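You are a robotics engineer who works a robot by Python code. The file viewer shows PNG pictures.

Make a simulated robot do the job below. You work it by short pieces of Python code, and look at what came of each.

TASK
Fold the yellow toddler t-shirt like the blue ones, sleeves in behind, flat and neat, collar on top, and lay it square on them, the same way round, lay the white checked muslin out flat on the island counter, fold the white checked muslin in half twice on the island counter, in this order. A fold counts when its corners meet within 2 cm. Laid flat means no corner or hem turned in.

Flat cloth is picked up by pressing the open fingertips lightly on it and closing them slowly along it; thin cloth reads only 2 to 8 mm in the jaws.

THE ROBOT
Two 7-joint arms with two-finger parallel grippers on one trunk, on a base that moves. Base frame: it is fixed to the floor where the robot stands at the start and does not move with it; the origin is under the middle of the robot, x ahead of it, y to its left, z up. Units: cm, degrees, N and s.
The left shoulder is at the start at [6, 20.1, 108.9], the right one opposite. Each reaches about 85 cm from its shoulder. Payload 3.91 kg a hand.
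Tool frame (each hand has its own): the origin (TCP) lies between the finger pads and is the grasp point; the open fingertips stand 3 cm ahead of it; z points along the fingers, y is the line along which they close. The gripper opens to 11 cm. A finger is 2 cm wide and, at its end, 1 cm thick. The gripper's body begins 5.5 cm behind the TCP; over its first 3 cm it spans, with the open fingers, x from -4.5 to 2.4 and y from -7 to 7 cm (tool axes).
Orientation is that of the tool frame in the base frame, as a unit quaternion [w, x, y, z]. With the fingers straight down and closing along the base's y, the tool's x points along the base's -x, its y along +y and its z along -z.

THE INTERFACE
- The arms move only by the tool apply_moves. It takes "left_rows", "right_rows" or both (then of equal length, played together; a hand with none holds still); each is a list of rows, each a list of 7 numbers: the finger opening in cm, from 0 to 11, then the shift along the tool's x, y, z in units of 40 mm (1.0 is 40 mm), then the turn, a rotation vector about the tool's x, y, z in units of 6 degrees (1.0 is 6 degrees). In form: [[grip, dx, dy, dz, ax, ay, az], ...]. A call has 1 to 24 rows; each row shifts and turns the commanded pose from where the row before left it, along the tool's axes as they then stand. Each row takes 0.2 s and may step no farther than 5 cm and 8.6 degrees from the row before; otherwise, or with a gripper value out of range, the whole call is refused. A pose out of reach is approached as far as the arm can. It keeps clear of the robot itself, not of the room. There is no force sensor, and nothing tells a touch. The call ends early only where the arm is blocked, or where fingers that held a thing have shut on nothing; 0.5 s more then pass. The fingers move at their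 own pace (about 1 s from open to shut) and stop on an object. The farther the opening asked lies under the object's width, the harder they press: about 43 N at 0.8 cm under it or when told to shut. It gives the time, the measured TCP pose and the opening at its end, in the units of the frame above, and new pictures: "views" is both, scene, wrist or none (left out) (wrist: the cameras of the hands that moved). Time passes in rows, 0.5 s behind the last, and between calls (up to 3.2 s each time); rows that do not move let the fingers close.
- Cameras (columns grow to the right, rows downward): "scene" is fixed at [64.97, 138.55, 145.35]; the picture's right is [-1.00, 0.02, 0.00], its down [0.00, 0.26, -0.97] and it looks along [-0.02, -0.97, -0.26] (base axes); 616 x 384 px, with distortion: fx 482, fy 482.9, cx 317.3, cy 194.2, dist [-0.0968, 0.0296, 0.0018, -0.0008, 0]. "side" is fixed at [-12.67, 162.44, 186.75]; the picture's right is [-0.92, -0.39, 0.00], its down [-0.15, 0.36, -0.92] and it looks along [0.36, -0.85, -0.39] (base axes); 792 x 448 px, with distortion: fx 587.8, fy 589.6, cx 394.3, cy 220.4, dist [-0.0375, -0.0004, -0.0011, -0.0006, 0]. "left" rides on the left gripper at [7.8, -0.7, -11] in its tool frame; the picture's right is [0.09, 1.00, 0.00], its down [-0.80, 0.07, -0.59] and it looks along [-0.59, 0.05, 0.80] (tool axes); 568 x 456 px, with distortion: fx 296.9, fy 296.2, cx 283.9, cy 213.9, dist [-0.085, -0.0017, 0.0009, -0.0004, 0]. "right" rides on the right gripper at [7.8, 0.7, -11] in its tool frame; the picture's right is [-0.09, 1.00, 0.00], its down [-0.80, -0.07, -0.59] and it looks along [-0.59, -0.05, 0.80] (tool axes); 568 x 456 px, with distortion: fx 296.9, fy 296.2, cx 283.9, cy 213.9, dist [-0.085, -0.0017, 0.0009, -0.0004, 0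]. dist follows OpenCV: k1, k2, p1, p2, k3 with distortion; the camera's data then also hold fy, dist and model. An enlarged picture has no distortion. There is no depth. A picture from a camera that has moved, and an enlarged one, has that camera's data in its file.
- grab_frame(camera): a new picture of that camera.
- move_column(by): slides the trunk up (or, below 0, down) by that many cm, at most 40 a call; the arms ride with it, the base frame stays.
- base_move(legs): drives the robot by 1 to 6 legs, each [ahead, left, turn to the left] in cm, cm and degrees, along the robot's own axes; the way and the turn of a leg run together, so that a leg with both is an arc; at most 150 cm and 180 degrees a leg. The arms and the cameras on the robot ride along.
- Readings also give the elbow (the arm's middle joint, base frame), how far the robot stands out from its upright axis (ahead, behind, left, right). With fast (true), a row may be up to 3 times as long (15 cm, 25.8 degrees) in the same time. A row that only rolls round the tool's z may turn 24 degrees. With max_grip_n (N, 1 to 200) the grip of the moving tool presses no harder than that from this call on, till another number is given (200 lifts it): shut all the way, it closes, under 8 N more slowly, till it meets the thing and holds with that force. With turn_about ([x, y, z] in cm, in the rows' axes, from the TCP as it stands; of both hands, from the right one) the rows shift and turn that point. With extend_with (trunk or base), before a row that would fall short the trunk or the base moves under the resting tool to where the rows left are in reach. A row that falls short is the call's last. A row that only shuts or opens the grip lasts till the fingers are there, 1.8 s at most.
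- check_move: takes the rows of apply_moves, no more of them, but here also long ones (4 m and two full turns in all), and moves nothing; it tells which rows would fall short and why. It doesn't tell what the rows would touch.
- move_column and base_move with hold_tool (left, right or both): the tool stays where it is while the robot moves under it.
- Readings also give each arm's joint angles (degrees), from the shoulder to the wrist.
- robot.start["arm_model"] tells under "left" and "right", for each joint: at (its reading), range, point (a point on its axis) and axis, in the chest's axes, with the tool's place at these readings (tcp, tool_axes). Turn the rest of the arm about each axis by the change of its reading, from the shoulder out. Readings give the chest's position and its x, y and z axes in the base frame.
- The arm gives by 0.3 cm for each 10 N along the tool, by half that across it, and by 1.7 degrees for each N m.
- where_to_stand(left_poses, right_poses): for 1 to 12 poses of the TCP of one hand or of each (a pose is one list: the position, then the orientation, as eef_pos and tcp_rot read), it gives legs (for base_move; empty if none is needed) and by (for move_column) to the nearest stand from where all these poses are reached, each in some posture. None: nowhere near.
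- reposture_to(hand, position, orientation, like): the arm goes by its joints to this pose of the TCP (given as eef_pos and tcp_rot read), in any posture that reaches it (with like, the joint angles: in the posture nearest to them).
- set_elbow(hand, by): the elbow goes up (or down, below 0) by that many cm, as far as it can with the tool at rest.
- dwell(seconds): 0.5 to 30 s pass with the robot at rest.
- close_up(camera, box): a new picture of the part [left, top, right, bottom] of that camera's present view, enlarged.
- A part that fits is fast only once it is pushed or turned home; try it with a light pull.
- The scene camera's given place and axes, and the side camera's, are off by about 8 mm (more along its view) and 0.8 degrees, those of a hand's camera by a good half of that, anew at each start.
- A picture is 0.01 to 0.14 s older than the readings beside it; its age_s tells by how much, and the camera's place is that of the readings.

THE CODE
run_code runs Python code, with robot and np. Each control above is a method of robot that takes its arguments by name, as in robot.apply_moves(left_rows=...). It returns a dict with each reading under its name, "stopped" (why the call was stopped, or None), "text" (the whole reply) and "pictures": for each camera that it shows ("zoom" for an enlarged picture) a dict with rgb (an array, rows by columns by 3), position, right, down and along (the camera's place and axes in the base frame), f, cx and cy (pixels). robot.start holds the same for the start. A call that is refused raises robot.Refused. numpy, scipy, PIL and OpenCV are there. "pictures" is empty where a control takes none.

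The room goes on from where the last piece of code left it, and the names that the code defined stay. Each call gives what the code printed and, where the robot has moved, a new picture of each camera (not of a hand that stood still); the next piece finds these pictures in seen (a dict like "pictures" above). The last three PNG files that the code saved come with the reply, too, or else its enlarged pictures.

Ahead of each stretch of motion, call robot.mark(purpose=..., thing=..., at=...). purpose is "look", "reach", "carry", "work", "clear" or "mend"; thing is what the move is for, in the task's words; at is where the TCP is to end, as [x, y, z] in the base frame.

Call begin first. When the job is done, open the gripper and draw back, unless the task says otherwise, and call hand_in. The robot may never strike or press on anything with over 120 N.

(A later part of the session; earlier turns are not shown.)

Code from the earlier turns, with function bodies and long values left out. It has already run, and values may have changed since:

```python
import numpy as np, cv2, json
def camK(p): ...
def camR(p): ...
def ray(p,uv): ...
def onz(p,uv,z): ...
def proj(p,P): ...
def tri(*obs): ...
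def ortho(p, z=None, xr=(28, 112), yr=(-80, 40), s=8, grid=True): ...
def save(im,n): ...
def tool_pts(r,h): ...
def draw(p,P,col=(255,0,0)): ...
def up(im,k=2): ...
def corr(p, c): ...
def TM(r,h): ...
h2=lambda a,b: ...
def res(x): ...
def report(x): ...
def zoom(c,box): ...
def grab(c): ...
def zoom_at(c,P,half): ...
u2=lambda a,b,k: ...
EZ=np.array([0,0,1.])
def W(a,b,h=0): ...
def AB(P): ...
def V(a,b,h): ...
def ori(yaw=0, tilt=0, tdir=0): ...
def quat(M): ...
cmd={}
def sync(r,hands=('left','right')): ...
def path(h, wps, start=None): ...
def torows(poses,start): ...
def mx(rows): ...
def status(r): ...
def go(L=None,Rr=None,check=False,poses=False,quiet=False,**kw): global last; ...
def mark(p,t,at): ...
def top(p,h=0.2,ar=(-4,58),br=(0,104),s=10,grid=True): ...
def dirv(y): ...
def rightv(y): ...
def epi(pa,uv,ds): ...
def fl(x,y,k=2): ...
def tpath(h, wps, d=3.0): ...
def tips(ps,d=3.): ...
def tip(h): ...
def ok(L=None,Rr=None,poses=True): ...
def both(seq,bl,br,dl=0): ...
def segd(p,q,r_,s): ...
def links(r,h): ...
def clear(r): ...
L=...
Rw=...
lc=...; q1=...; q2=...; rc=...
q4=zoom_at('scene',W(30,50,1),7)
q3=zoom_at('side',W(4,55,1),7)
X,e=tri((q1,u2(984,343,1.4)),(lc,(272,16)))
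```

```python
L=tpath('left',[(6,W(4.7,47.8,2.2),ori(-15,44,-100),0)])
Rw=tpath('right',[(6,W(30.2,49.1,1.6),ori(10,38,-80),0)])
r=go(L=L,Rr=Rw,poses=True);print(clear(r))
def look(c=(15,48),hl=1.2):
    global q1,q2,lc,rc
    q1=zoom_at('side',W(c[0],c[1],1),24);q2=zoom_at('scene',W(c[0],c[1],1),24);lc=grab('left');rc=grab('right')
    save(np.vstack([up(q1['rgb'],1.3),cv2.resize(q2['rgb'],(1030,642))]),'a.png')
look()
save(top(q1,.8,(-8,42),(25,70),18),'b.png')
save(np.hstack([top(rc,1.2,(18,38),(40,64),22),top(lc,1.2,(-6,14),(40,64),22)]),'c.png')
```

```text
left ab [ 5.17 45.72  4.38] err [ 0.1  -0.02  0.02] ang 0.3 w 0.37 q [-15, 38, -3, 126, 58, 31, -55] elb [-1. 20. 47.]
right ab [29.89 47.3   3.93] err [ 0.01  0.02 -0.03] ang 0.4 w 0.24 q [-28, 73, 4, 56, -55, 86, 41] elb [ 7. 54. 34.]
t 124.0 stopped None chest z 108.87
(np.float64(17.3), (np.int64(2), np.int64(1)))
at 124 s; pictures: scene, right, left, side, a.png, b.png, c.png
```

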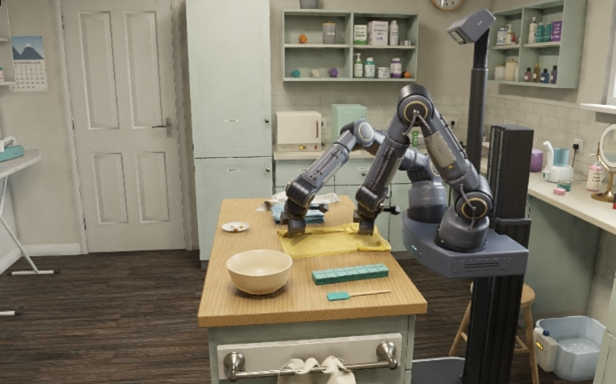

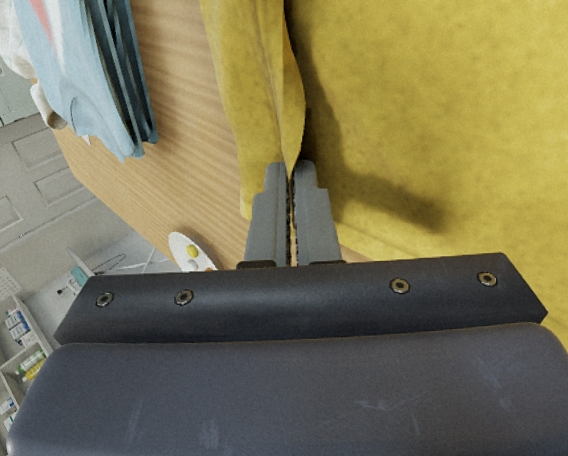

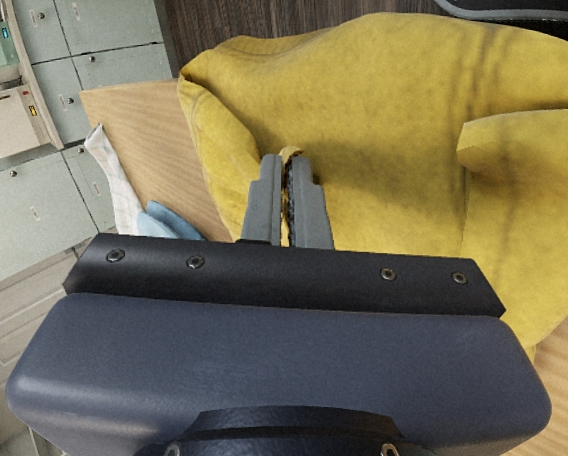

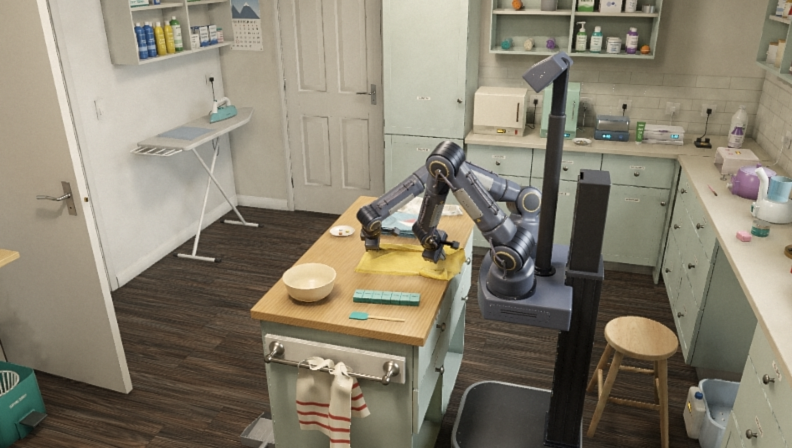

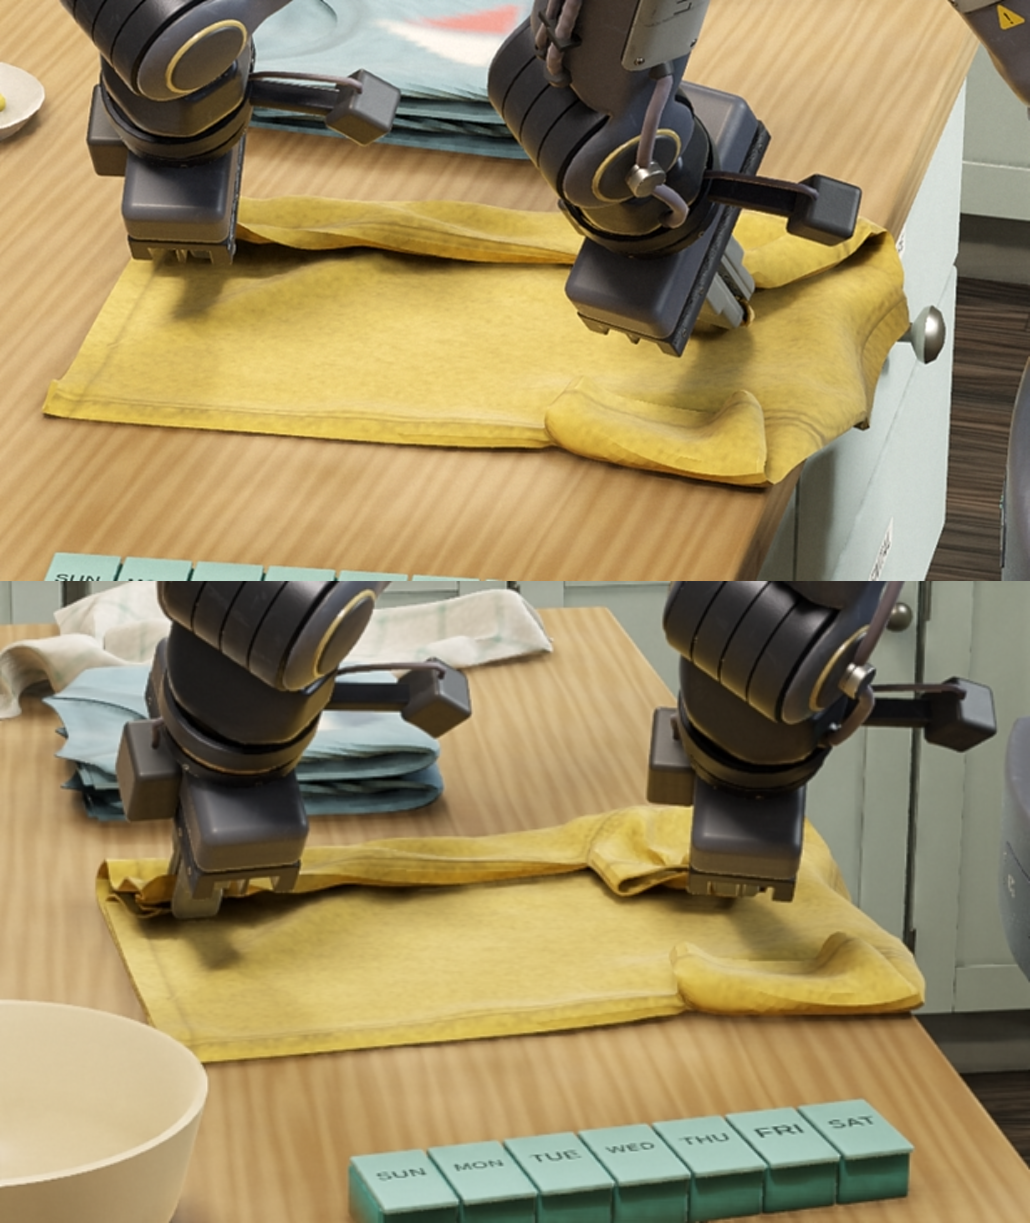

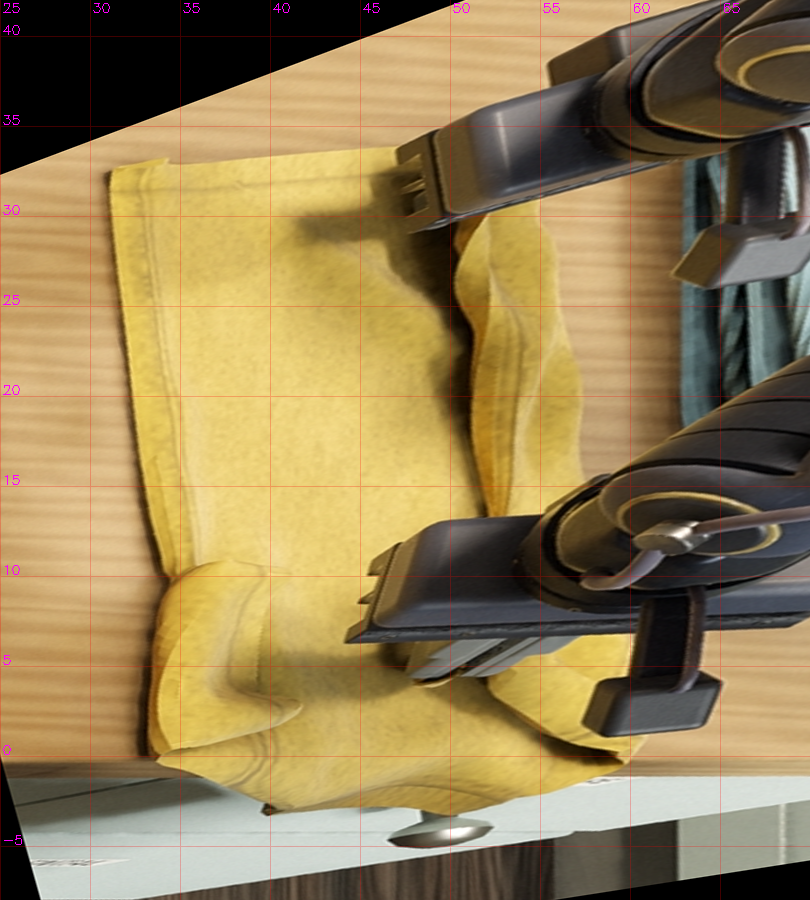

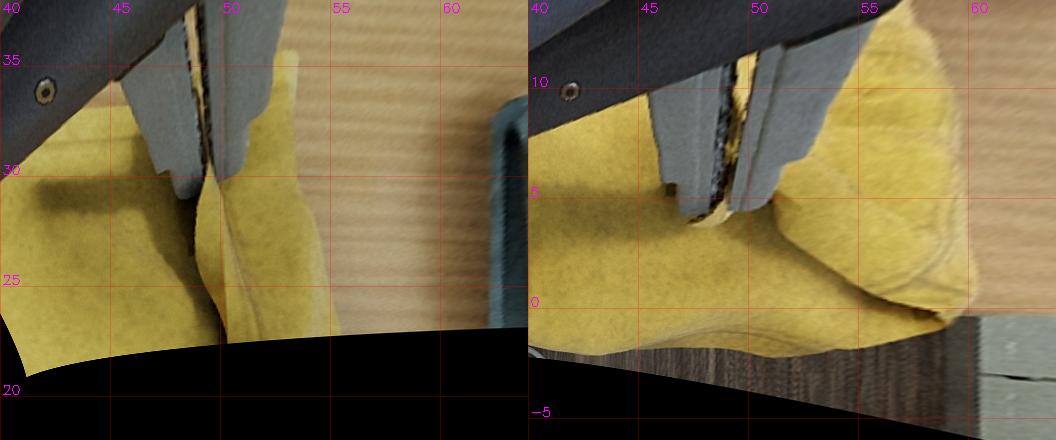

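```python
def release(h,w=2.6,out=3.2,upv=1.2,rise=7):
    p,M,g=cmd[h];y=M[:,1]*np.sign(M[2,1]);t=p+3*M[:,2]
    back=-M[:,2].copy();back[2]=0;back/=np.linalg.norm(back)
    t1=t+y*w/2;t2=t1+back*out+EZ*upv
    return [(3,t1,None,w),(3,t2,None,w),(3,t2+back*1.5+EZ*rise,None,w+1)]
L=tpath('left',release('left'));Rw=tpath('right',release('right'))
mark('clear','yellow toddler t-shirt',L[-1][0])
r=go(L=L,Rr=Rw,poses=True);print(clear(r))
look()
save(top(q1,.8,(-8,42),(25,70),18),'b.png')
save(np.hstack([top(rc,1.2,(14,38),(36,62),22),top(lc,1.2,(-6,18),(36,62),22)]),'c.png')
```

```text
left ab [ 5.67 42.1  13.42] err [ 0.07  0.08 -0.04] ang 0.2 w 3.6 q [-22, 21, -11, 123, 41, 46, -34] elb [-10.  18.  51.]
right ab [29.29 43.71 13.01] err [0.05 0.05 0.05] ang 0.5 w 3.6 q [-33, 70, 6, 47, -53, 98, 36] elb [ 5. 52. 37.]
t 127.0 stopped None chest z 108.83
(np.float64(15.5), (np.int64(2), np.int64(1)))
at 127 s; pictures: scene, right, left, side, a.png, b.png, c.png
```

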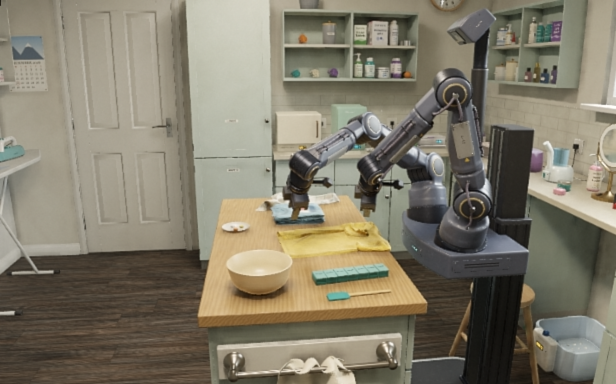

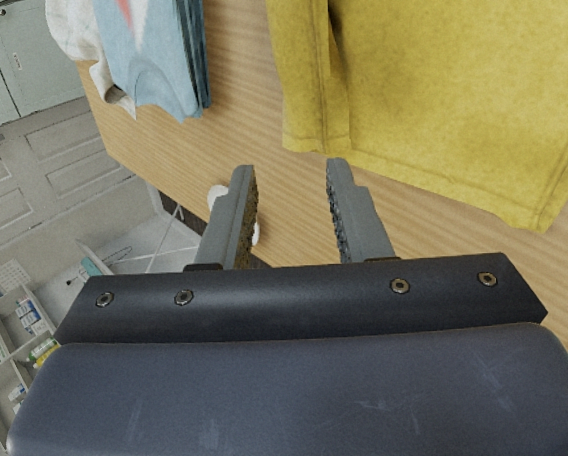

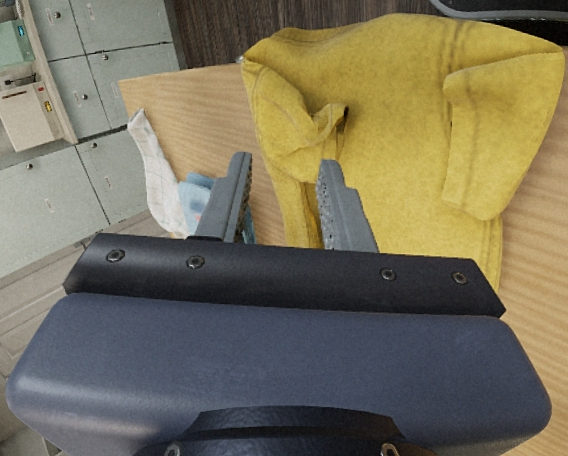

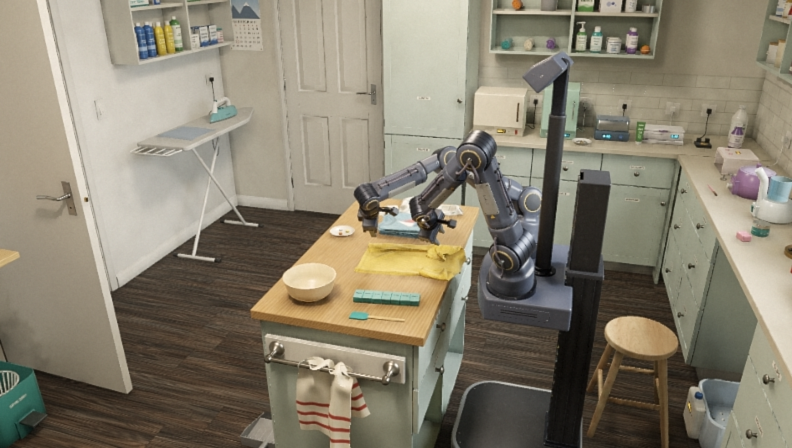

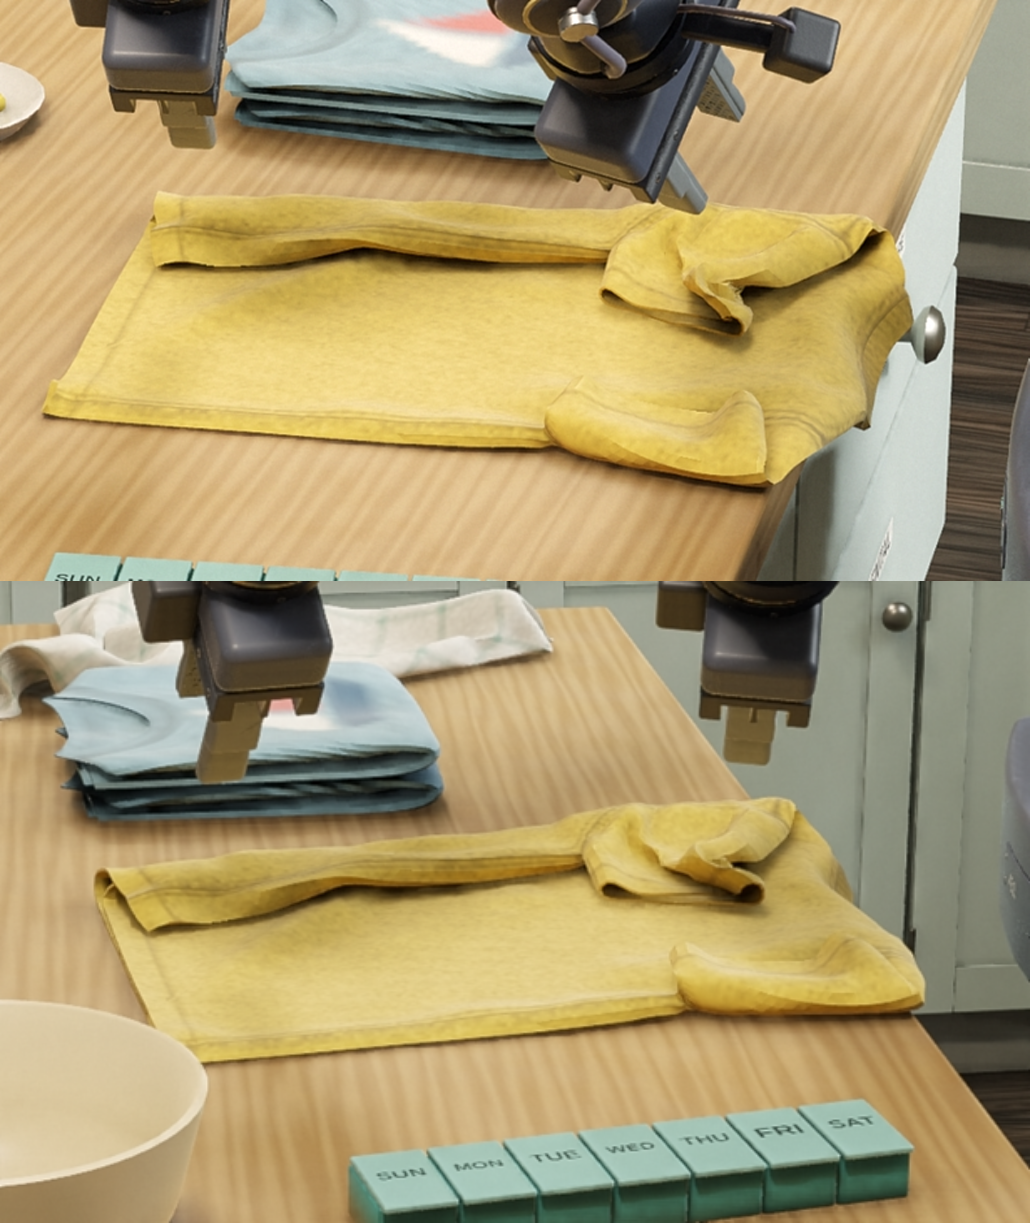

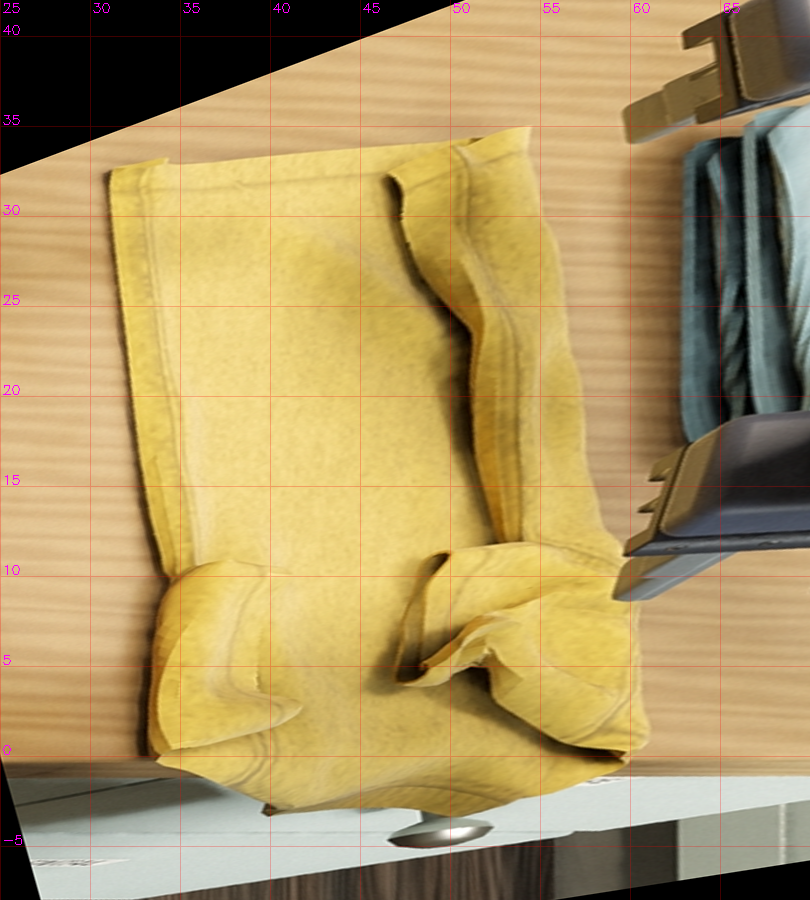

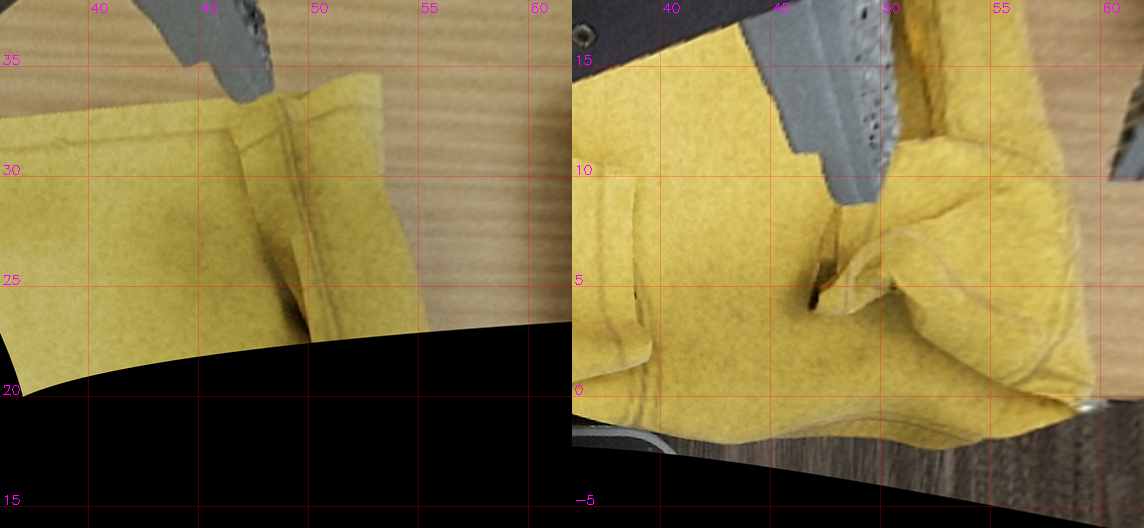

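```python
l3=zoom('left',[230,40,380,190]);save(up(l3['rgb'][::-1,::-1].copy(),1.6),'a.png')
q3=zoom_at('side',W(6,47,1),7);q4=zoom_at('scene',W(6,47,1),7);save(np.vstack([up(q3['rgb'],1.3),cv2.resize(q4['rgb'],(1030,642))]),'b.png')
l4=zoom('left',[400,20,568,230]);save(up(l4['rgb'][::-1,::-1].copy(),1.4),'c.png')
```

```text
at 127 s; pictures: a.png, b.png, c.png
```

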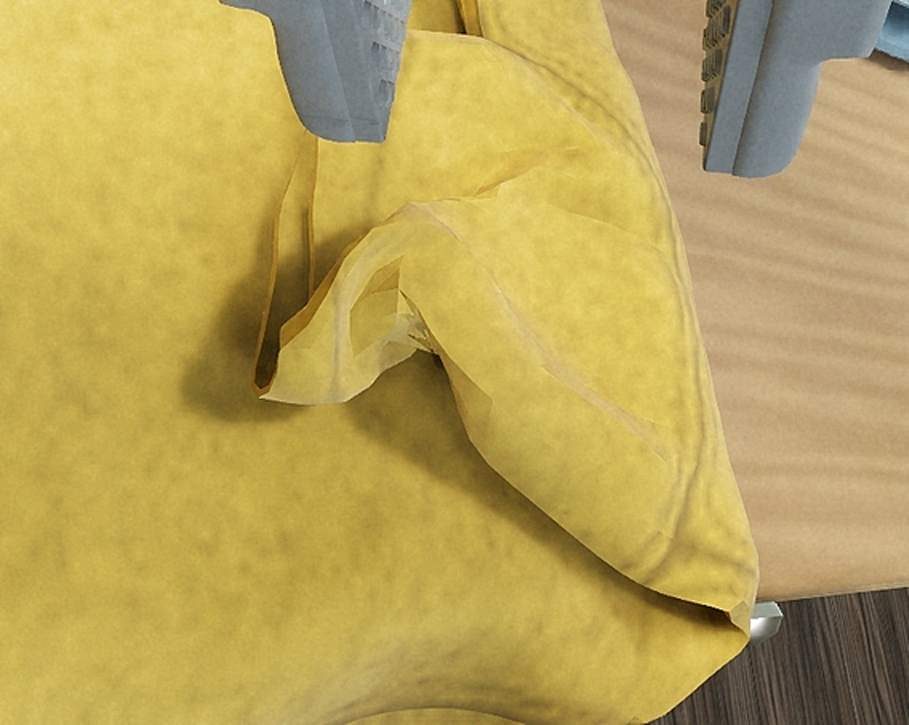

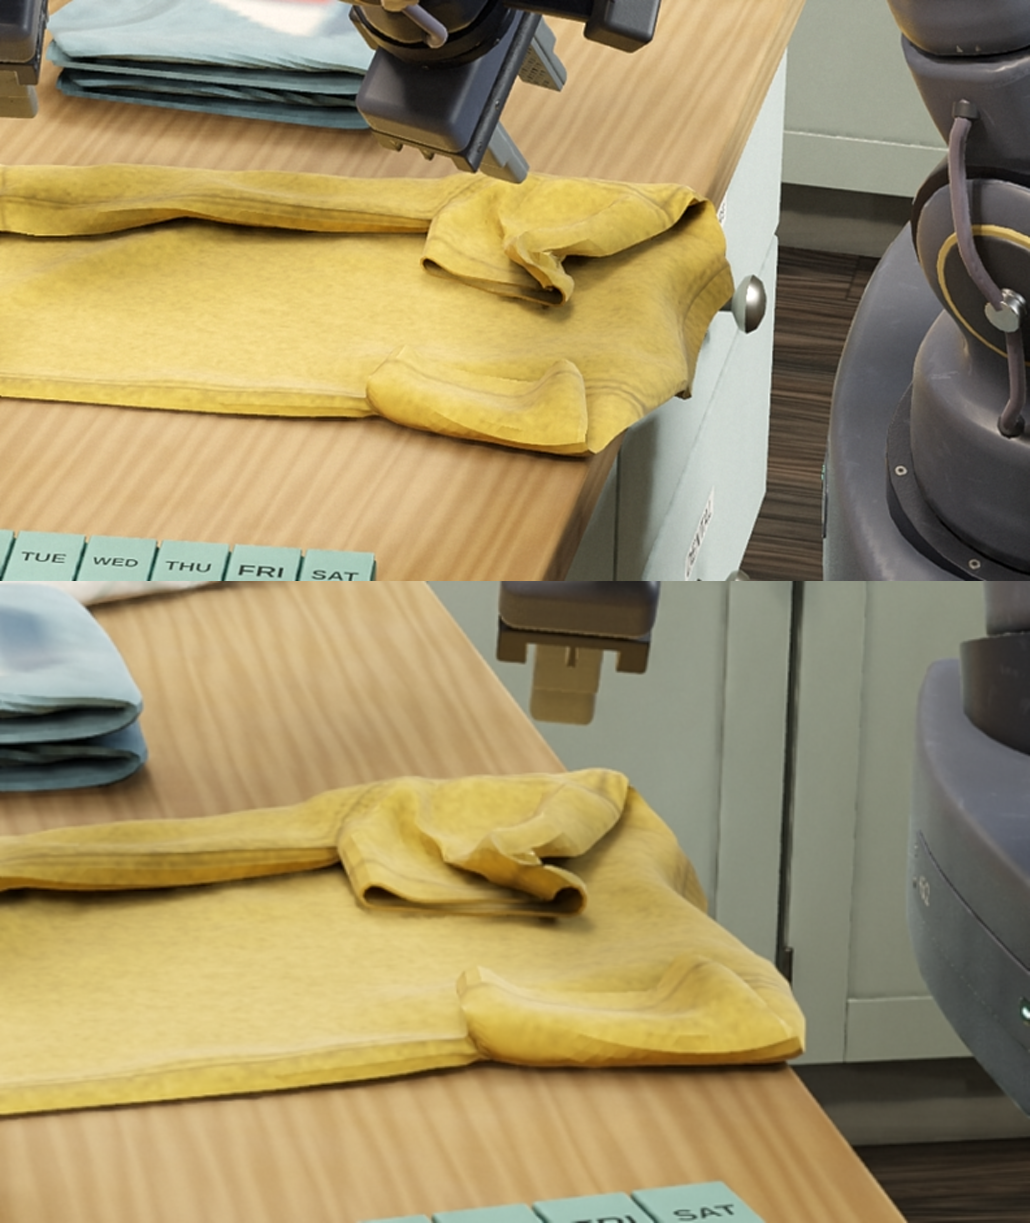

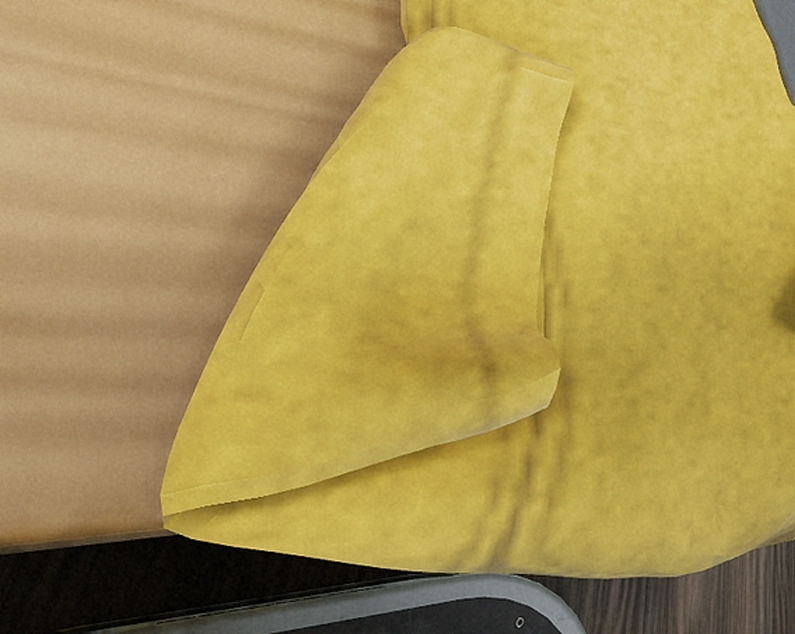

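```python
k4=1030/616
def Q4(x,y): return u2(x,y-582,k4)
print('knot top',*[AB(t) if i==0 else t for i,t in enumerate(tri((l3,fl(410,205,1.6)),(q3,u2(510,240,1.3)),(q4,Q4(443,858))))])
print('R corner',*[AB(t) if i==0 else t for i,t in enumerate(tri((l3,fl(262,396,1.6)),(q3,u2(570,296,1.3)),(q4,Q4(586,895))))])
print('R kink',*[AB(t) if i==0 else t for i,t in enumerate(tri((l3,fl(432,352,1.6)),(q3,u2(566,257,1.3)),(q4,Q4(541,858))))])
print('R shoulder',*[AB(t) if i==0 else t for i,t in enumerate(tri((l3,fl(735,612,1.6)),(q3,u2(697,198,1.3)),(q4,Q4(629,785))))])
print('L corner',*[AB(t) if i==0 else t for i,t in enumerate(tri((l4,fl(555,385,1.4)),(q3,u2(570,361,1.3)),(q4,Q4(715,962))))])
print('L low corner',*[AB(t) if i==0 else t for i,t in enumerate(tri((l4,fl(572,70,1.4)),(q3,u2(403,346,1.3)),(q4,Q4(478,966))))])
print('L fold',*[AB(t) if i==0 else t for i,t in enumerate(tri((l4,fl(162,522,1.4)),(q3,u2(590,450,1.3)),(q4,Q4(802,1052))))])
print(l4['rgb'].shape,l3['rgb'].shape)
```

```text
knot top [ 7.55 50.38  1.77] [0.35, 0.37, 0.35]
R corner [ 3.67 46.63  1.56] [0.08, 0.14, 0.09]
R kink [ 4.53 50.17  1.74] [0.09, 0.09, 0.05]
R shoulder [-0.33 57.59  1.89] [0.15, 0.04, 0.14]
L corner [ 1.75 39.02  2.15] [0.3, 0.24, 0.5]
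L low corner [ 9.45 38.3   2.43] [0.24, 0.14, 0.16]
L fold [-0.04 33.58  0.9 ] [0.16, 0.07, 0.12]
(453, 568, 3) (453, 568, 3)
at 127 s; pictures: none, as the robot has not moved
```

```python
L=tpath('left',[(10,W(11,30,10),ori(0,15,-90),3.8),(12,W(30,32.1,5),ori(8,3,-82),3.8)])
Rw=tpath('right',[(10,W(21,58,11),ori(55,5,60),3.6),(12,W(1.8,37.5,6),ori(108,18,108),3.6)])
if ok(L,Rw):
    mark('reach','yellow toddler t-shirt',Rw[-1][0])
    r=go(L=L,Rr=Rw,poses=True);print(clear(r))
    look()
    save(np.hstack([top(lc,.8,(20,38),(24,48),24),top(rc,1.5,(-6,12),(28,52),24)]),'c.png')
```

```text
left 22 rows, max step (2.28, 3.24)
right 22 rows, max step (3.32, 6.0)
every row is in reach
left ab [30.1  32.03  8.04] err [0.13 0.08 0.05] ang 0.2 w 3.91 q [-27, 53, -31, 73, 8, 61, 11] elb [ 2. 29. 44.]
right ab [ 2.16 38.28  8.87] err [ 0.08 -0.1   0.02] ang 0.3 w 3.6 q [-6, 42, 44, 118, -40, 43, -31] elb [ 1. 71. 45.]
t 132.6 stopped None chest z 108.81
(np.float64(19.5), (np.int64(1), np.int64(1)))
at 133 s; pictures: scene, right, left, side, a.png, c.png
```

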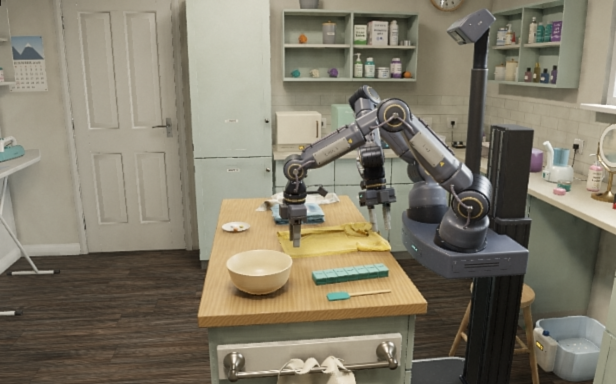

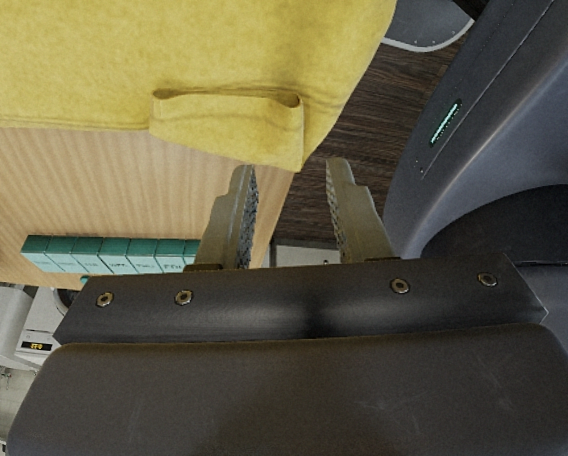

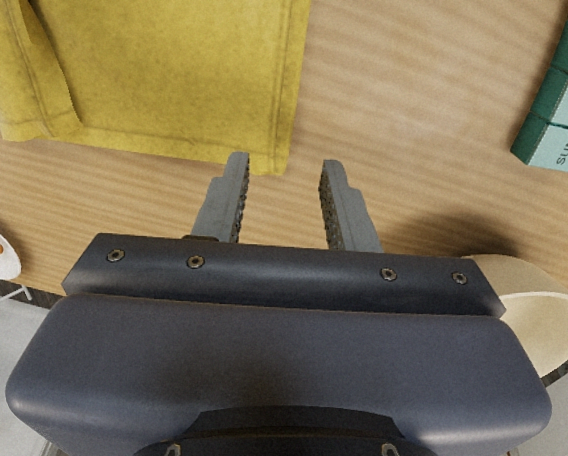

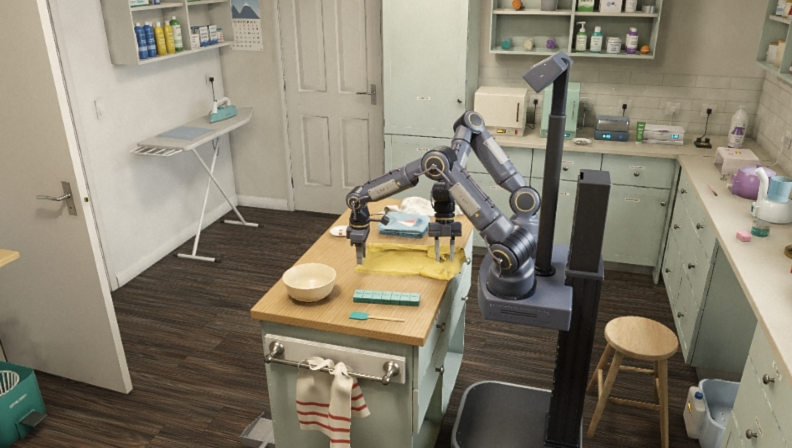

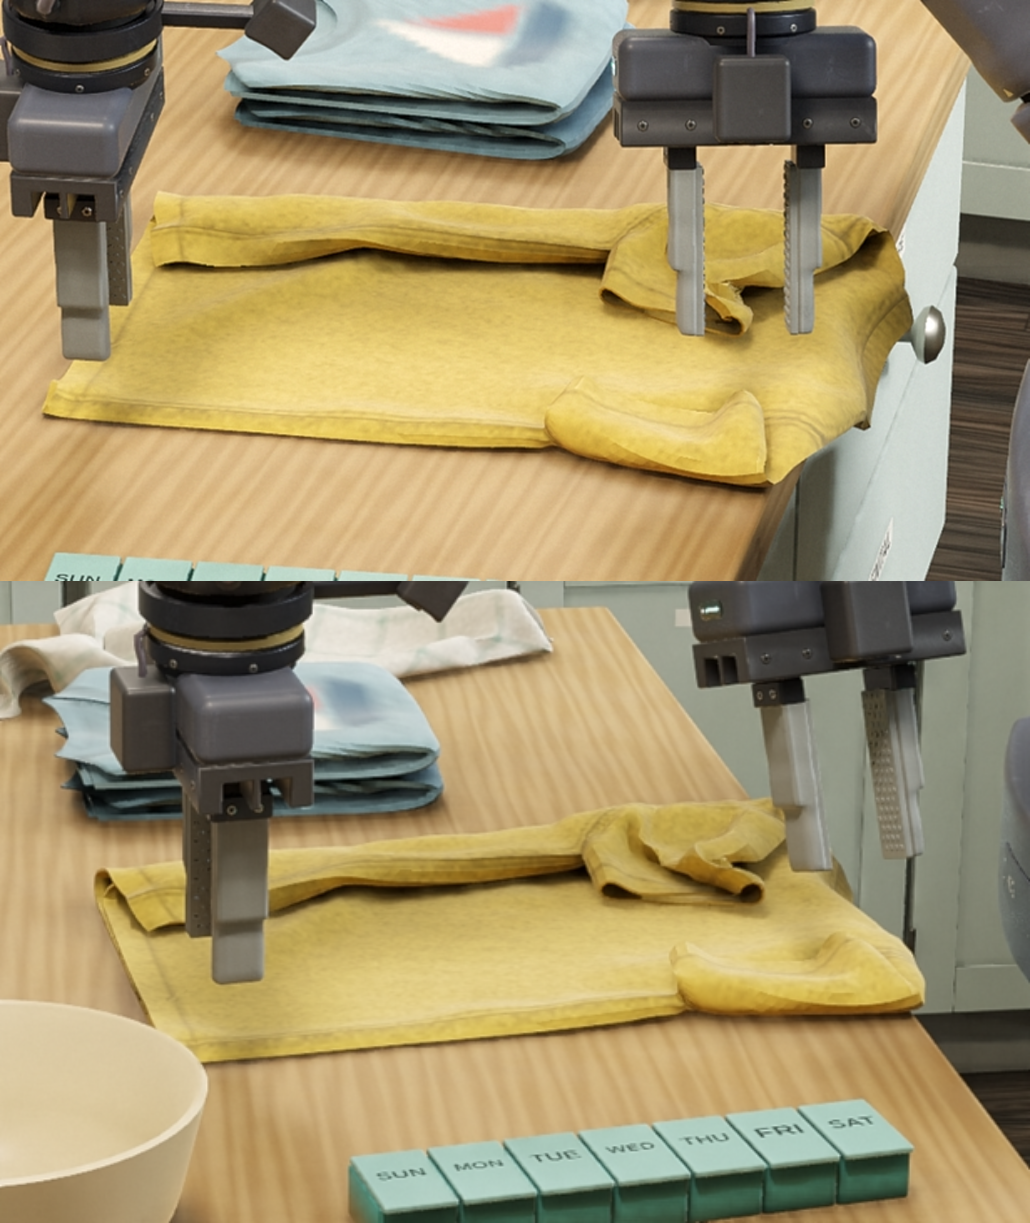

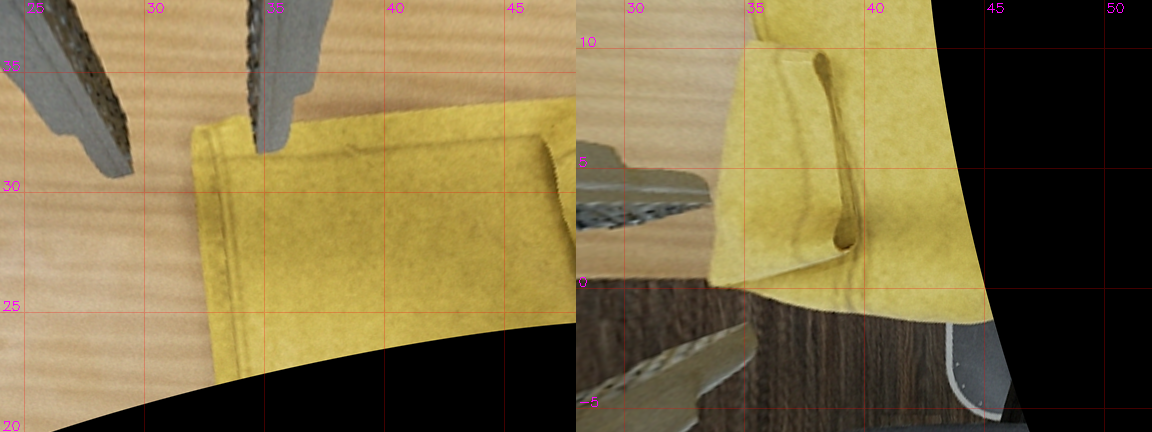

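```python
L=tpath('left',[(3,W(30,32.8,1.5),None,3.8),(3,W(30,32.8,.25),None,3.8)])
Rw=tpath('right',[(3,W(1.7,37.8,2.6),ori(108,14,108),3.6),(3,W(1.7,37.8,1.1),None,3.6)])
mark('reach','yellow toddler t-shirt',Rw[-1][0])
r=go(L=L,Rr=Rw,poses=True)
def jaws(n):
    l3=zoom('left',[200,90,380,240]);r3=zoom('right',[200,90,380,240]);im=np.hstack([l3['rgb'][::-1,::-1],r3['rgb'][::-1,::-1]]);save(im,n);return im
jaws('a.png')
SMOOTH=False
L=tpath('left',[(1,None,None,3.3),(7,W(30.2,34.35,.3),ori(8,2,-82),0),(1,W(30.22,34.5,.35),None,0),(2,None,None,0)])
Rw=tpath('right',[(1,None,None,3.1),(7,W(2.8,37.45,1.1),None,0),(3,None,None,0)])
SMOOTH=True
r=go(L=L,Rr=Rw,poses=True);jaws('b.png')
```

```text
left ab [30.16 32.77  3.46] err [0.18 0.12 0.22] ang 0.2 w 3.91 q [-26, 57, -30, 74, 9, 55, 11] elb [ 4. 29. 42.]
right ab [ 1.96 38.46  4.05] err [ 0.04 -0.03  0.04] ang 0.1 w 3.6 q [-12, 47, 35, 119, -48, 38, -25] elb [ 2. 67. 44.]
t 134.1 stopped None chest z 108.82
left ab [30.36 34.51  3.54] err [0.16 0.12 0.19] ang 0.5 w 0.31 q [-28, 58, -30, 72, 9, 56, 13] elb [ 4. 31. 41.]
right ab [ 3.03 38.14  4.05] err [0.01 0.   0.04] ang 0.4 w 0.31 q [-12, 48, 35, 117, -47, 40, -27] elb [ 3. 68. 43.]
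t 136.9 stopped None chest z 108.81
at 137 s; pictures: scene, right, left, side, a.png, b.png
```

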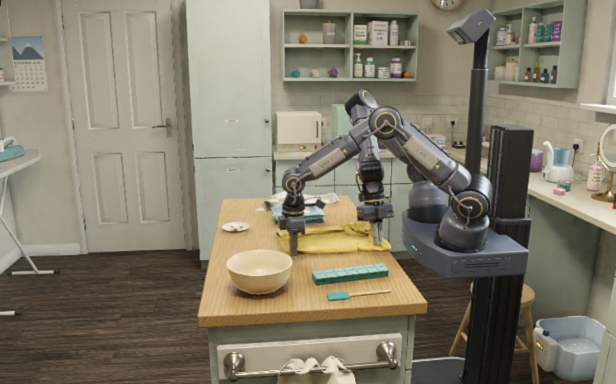

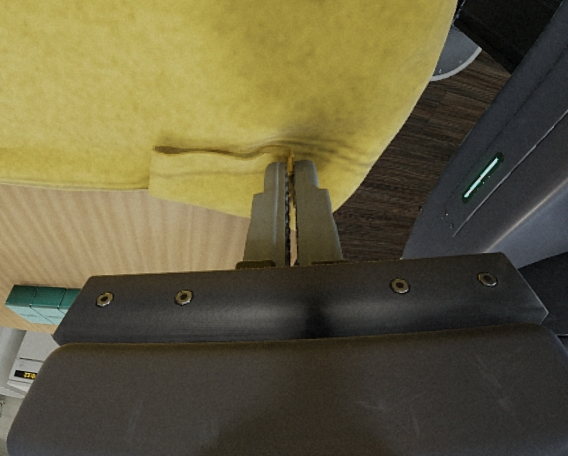

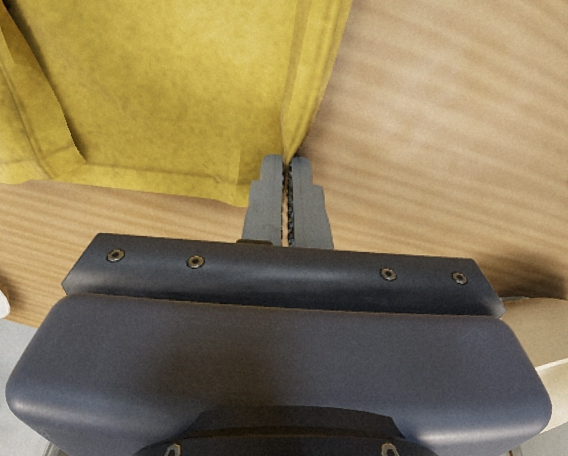

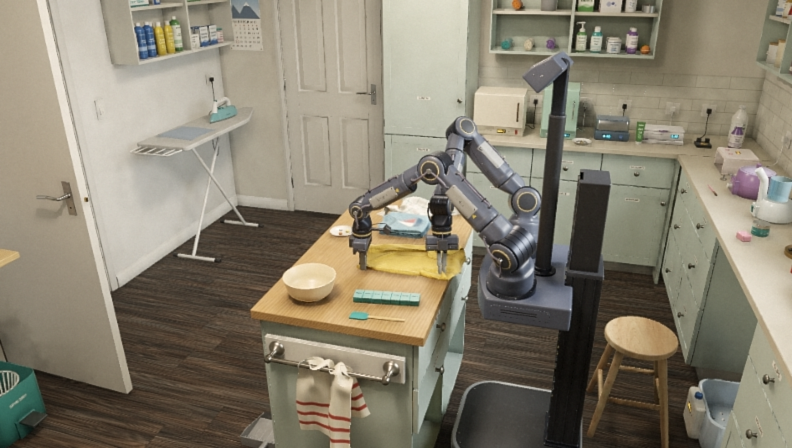

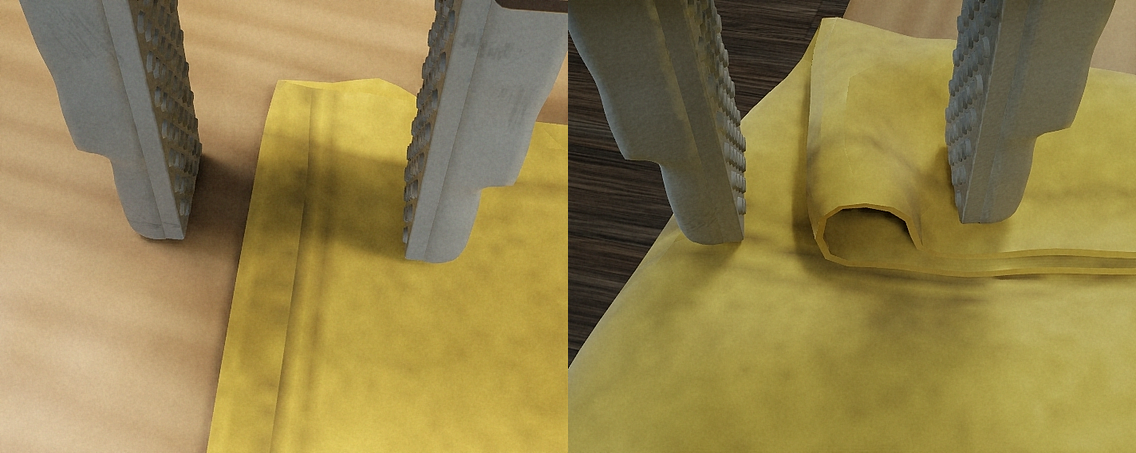

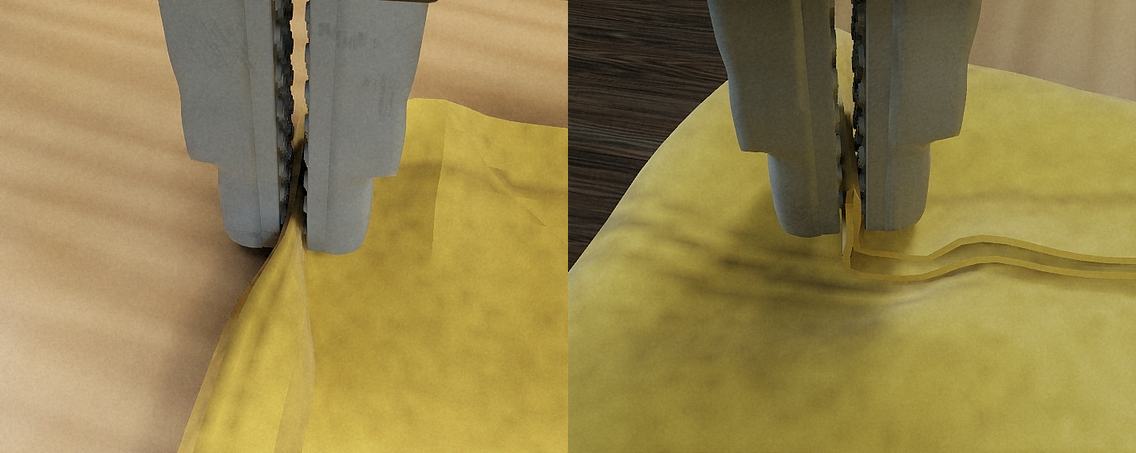

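```python
L=tpath('left',[(2,W(30.25,34.6,1.0),None,0),(4,W(30.4,35.7,2.4),ori(8,8,98),0),(4,W(30.8,38.3,3.1),ori(9,22,99),0),(4,W(31.3,41.2,1.8),ori(9,35,99),0)])
Rw=tpath('right',[(2,W(3.0,38.2,2.6),None,0),(4,W(3.8,42,4.6),ori(112,18,112),0),(4,W(4.8,46.5,5),ori(117,24,117),0),(4,W(5.7,50.5,3.4),ori(122,28,122),0)])
if ok(L,Rw):
    mark('work','yellow toddler t-shirt',Rw[-1][0])
    r=go(L=L,Rr=Rw,poses=True);print(clear(r))
    look();save(top(q1,.8,(-8,42),(25,70),18),'b.png')
    save(np.hstack([top(lc,1.2,(18,38),(30,54),22),top(rc,1.5,(-6,14),(34,58),22)]),'c.png')
```

```text
left 14 rows, max step (1.24, 3.51)
right 14 rows, max step (1.49, 1.95)
every row is in reach
left ab [31.69 43.09  4.34] err [0.12 0.19 0.08] ang 0.4 w 0.31 q [-38, 87, -41, 32, -5, 95, 34] elb [ 5. 43. 29.]
right ab [ 6.46 51.74  6.11] err [0.02 0.05 0.06] ang 0.5 w 0.27 q [32, 44, 54, 118, -34, 52, -76] elb [-2. 84. 39.]
t 141.8 stopped None chest z 108.81
(np.float64(13.1), (np.int64(1), np.int64(2)))
at 142 s; pictures: scene, right, left, side, a.png, b.png, c.png
```

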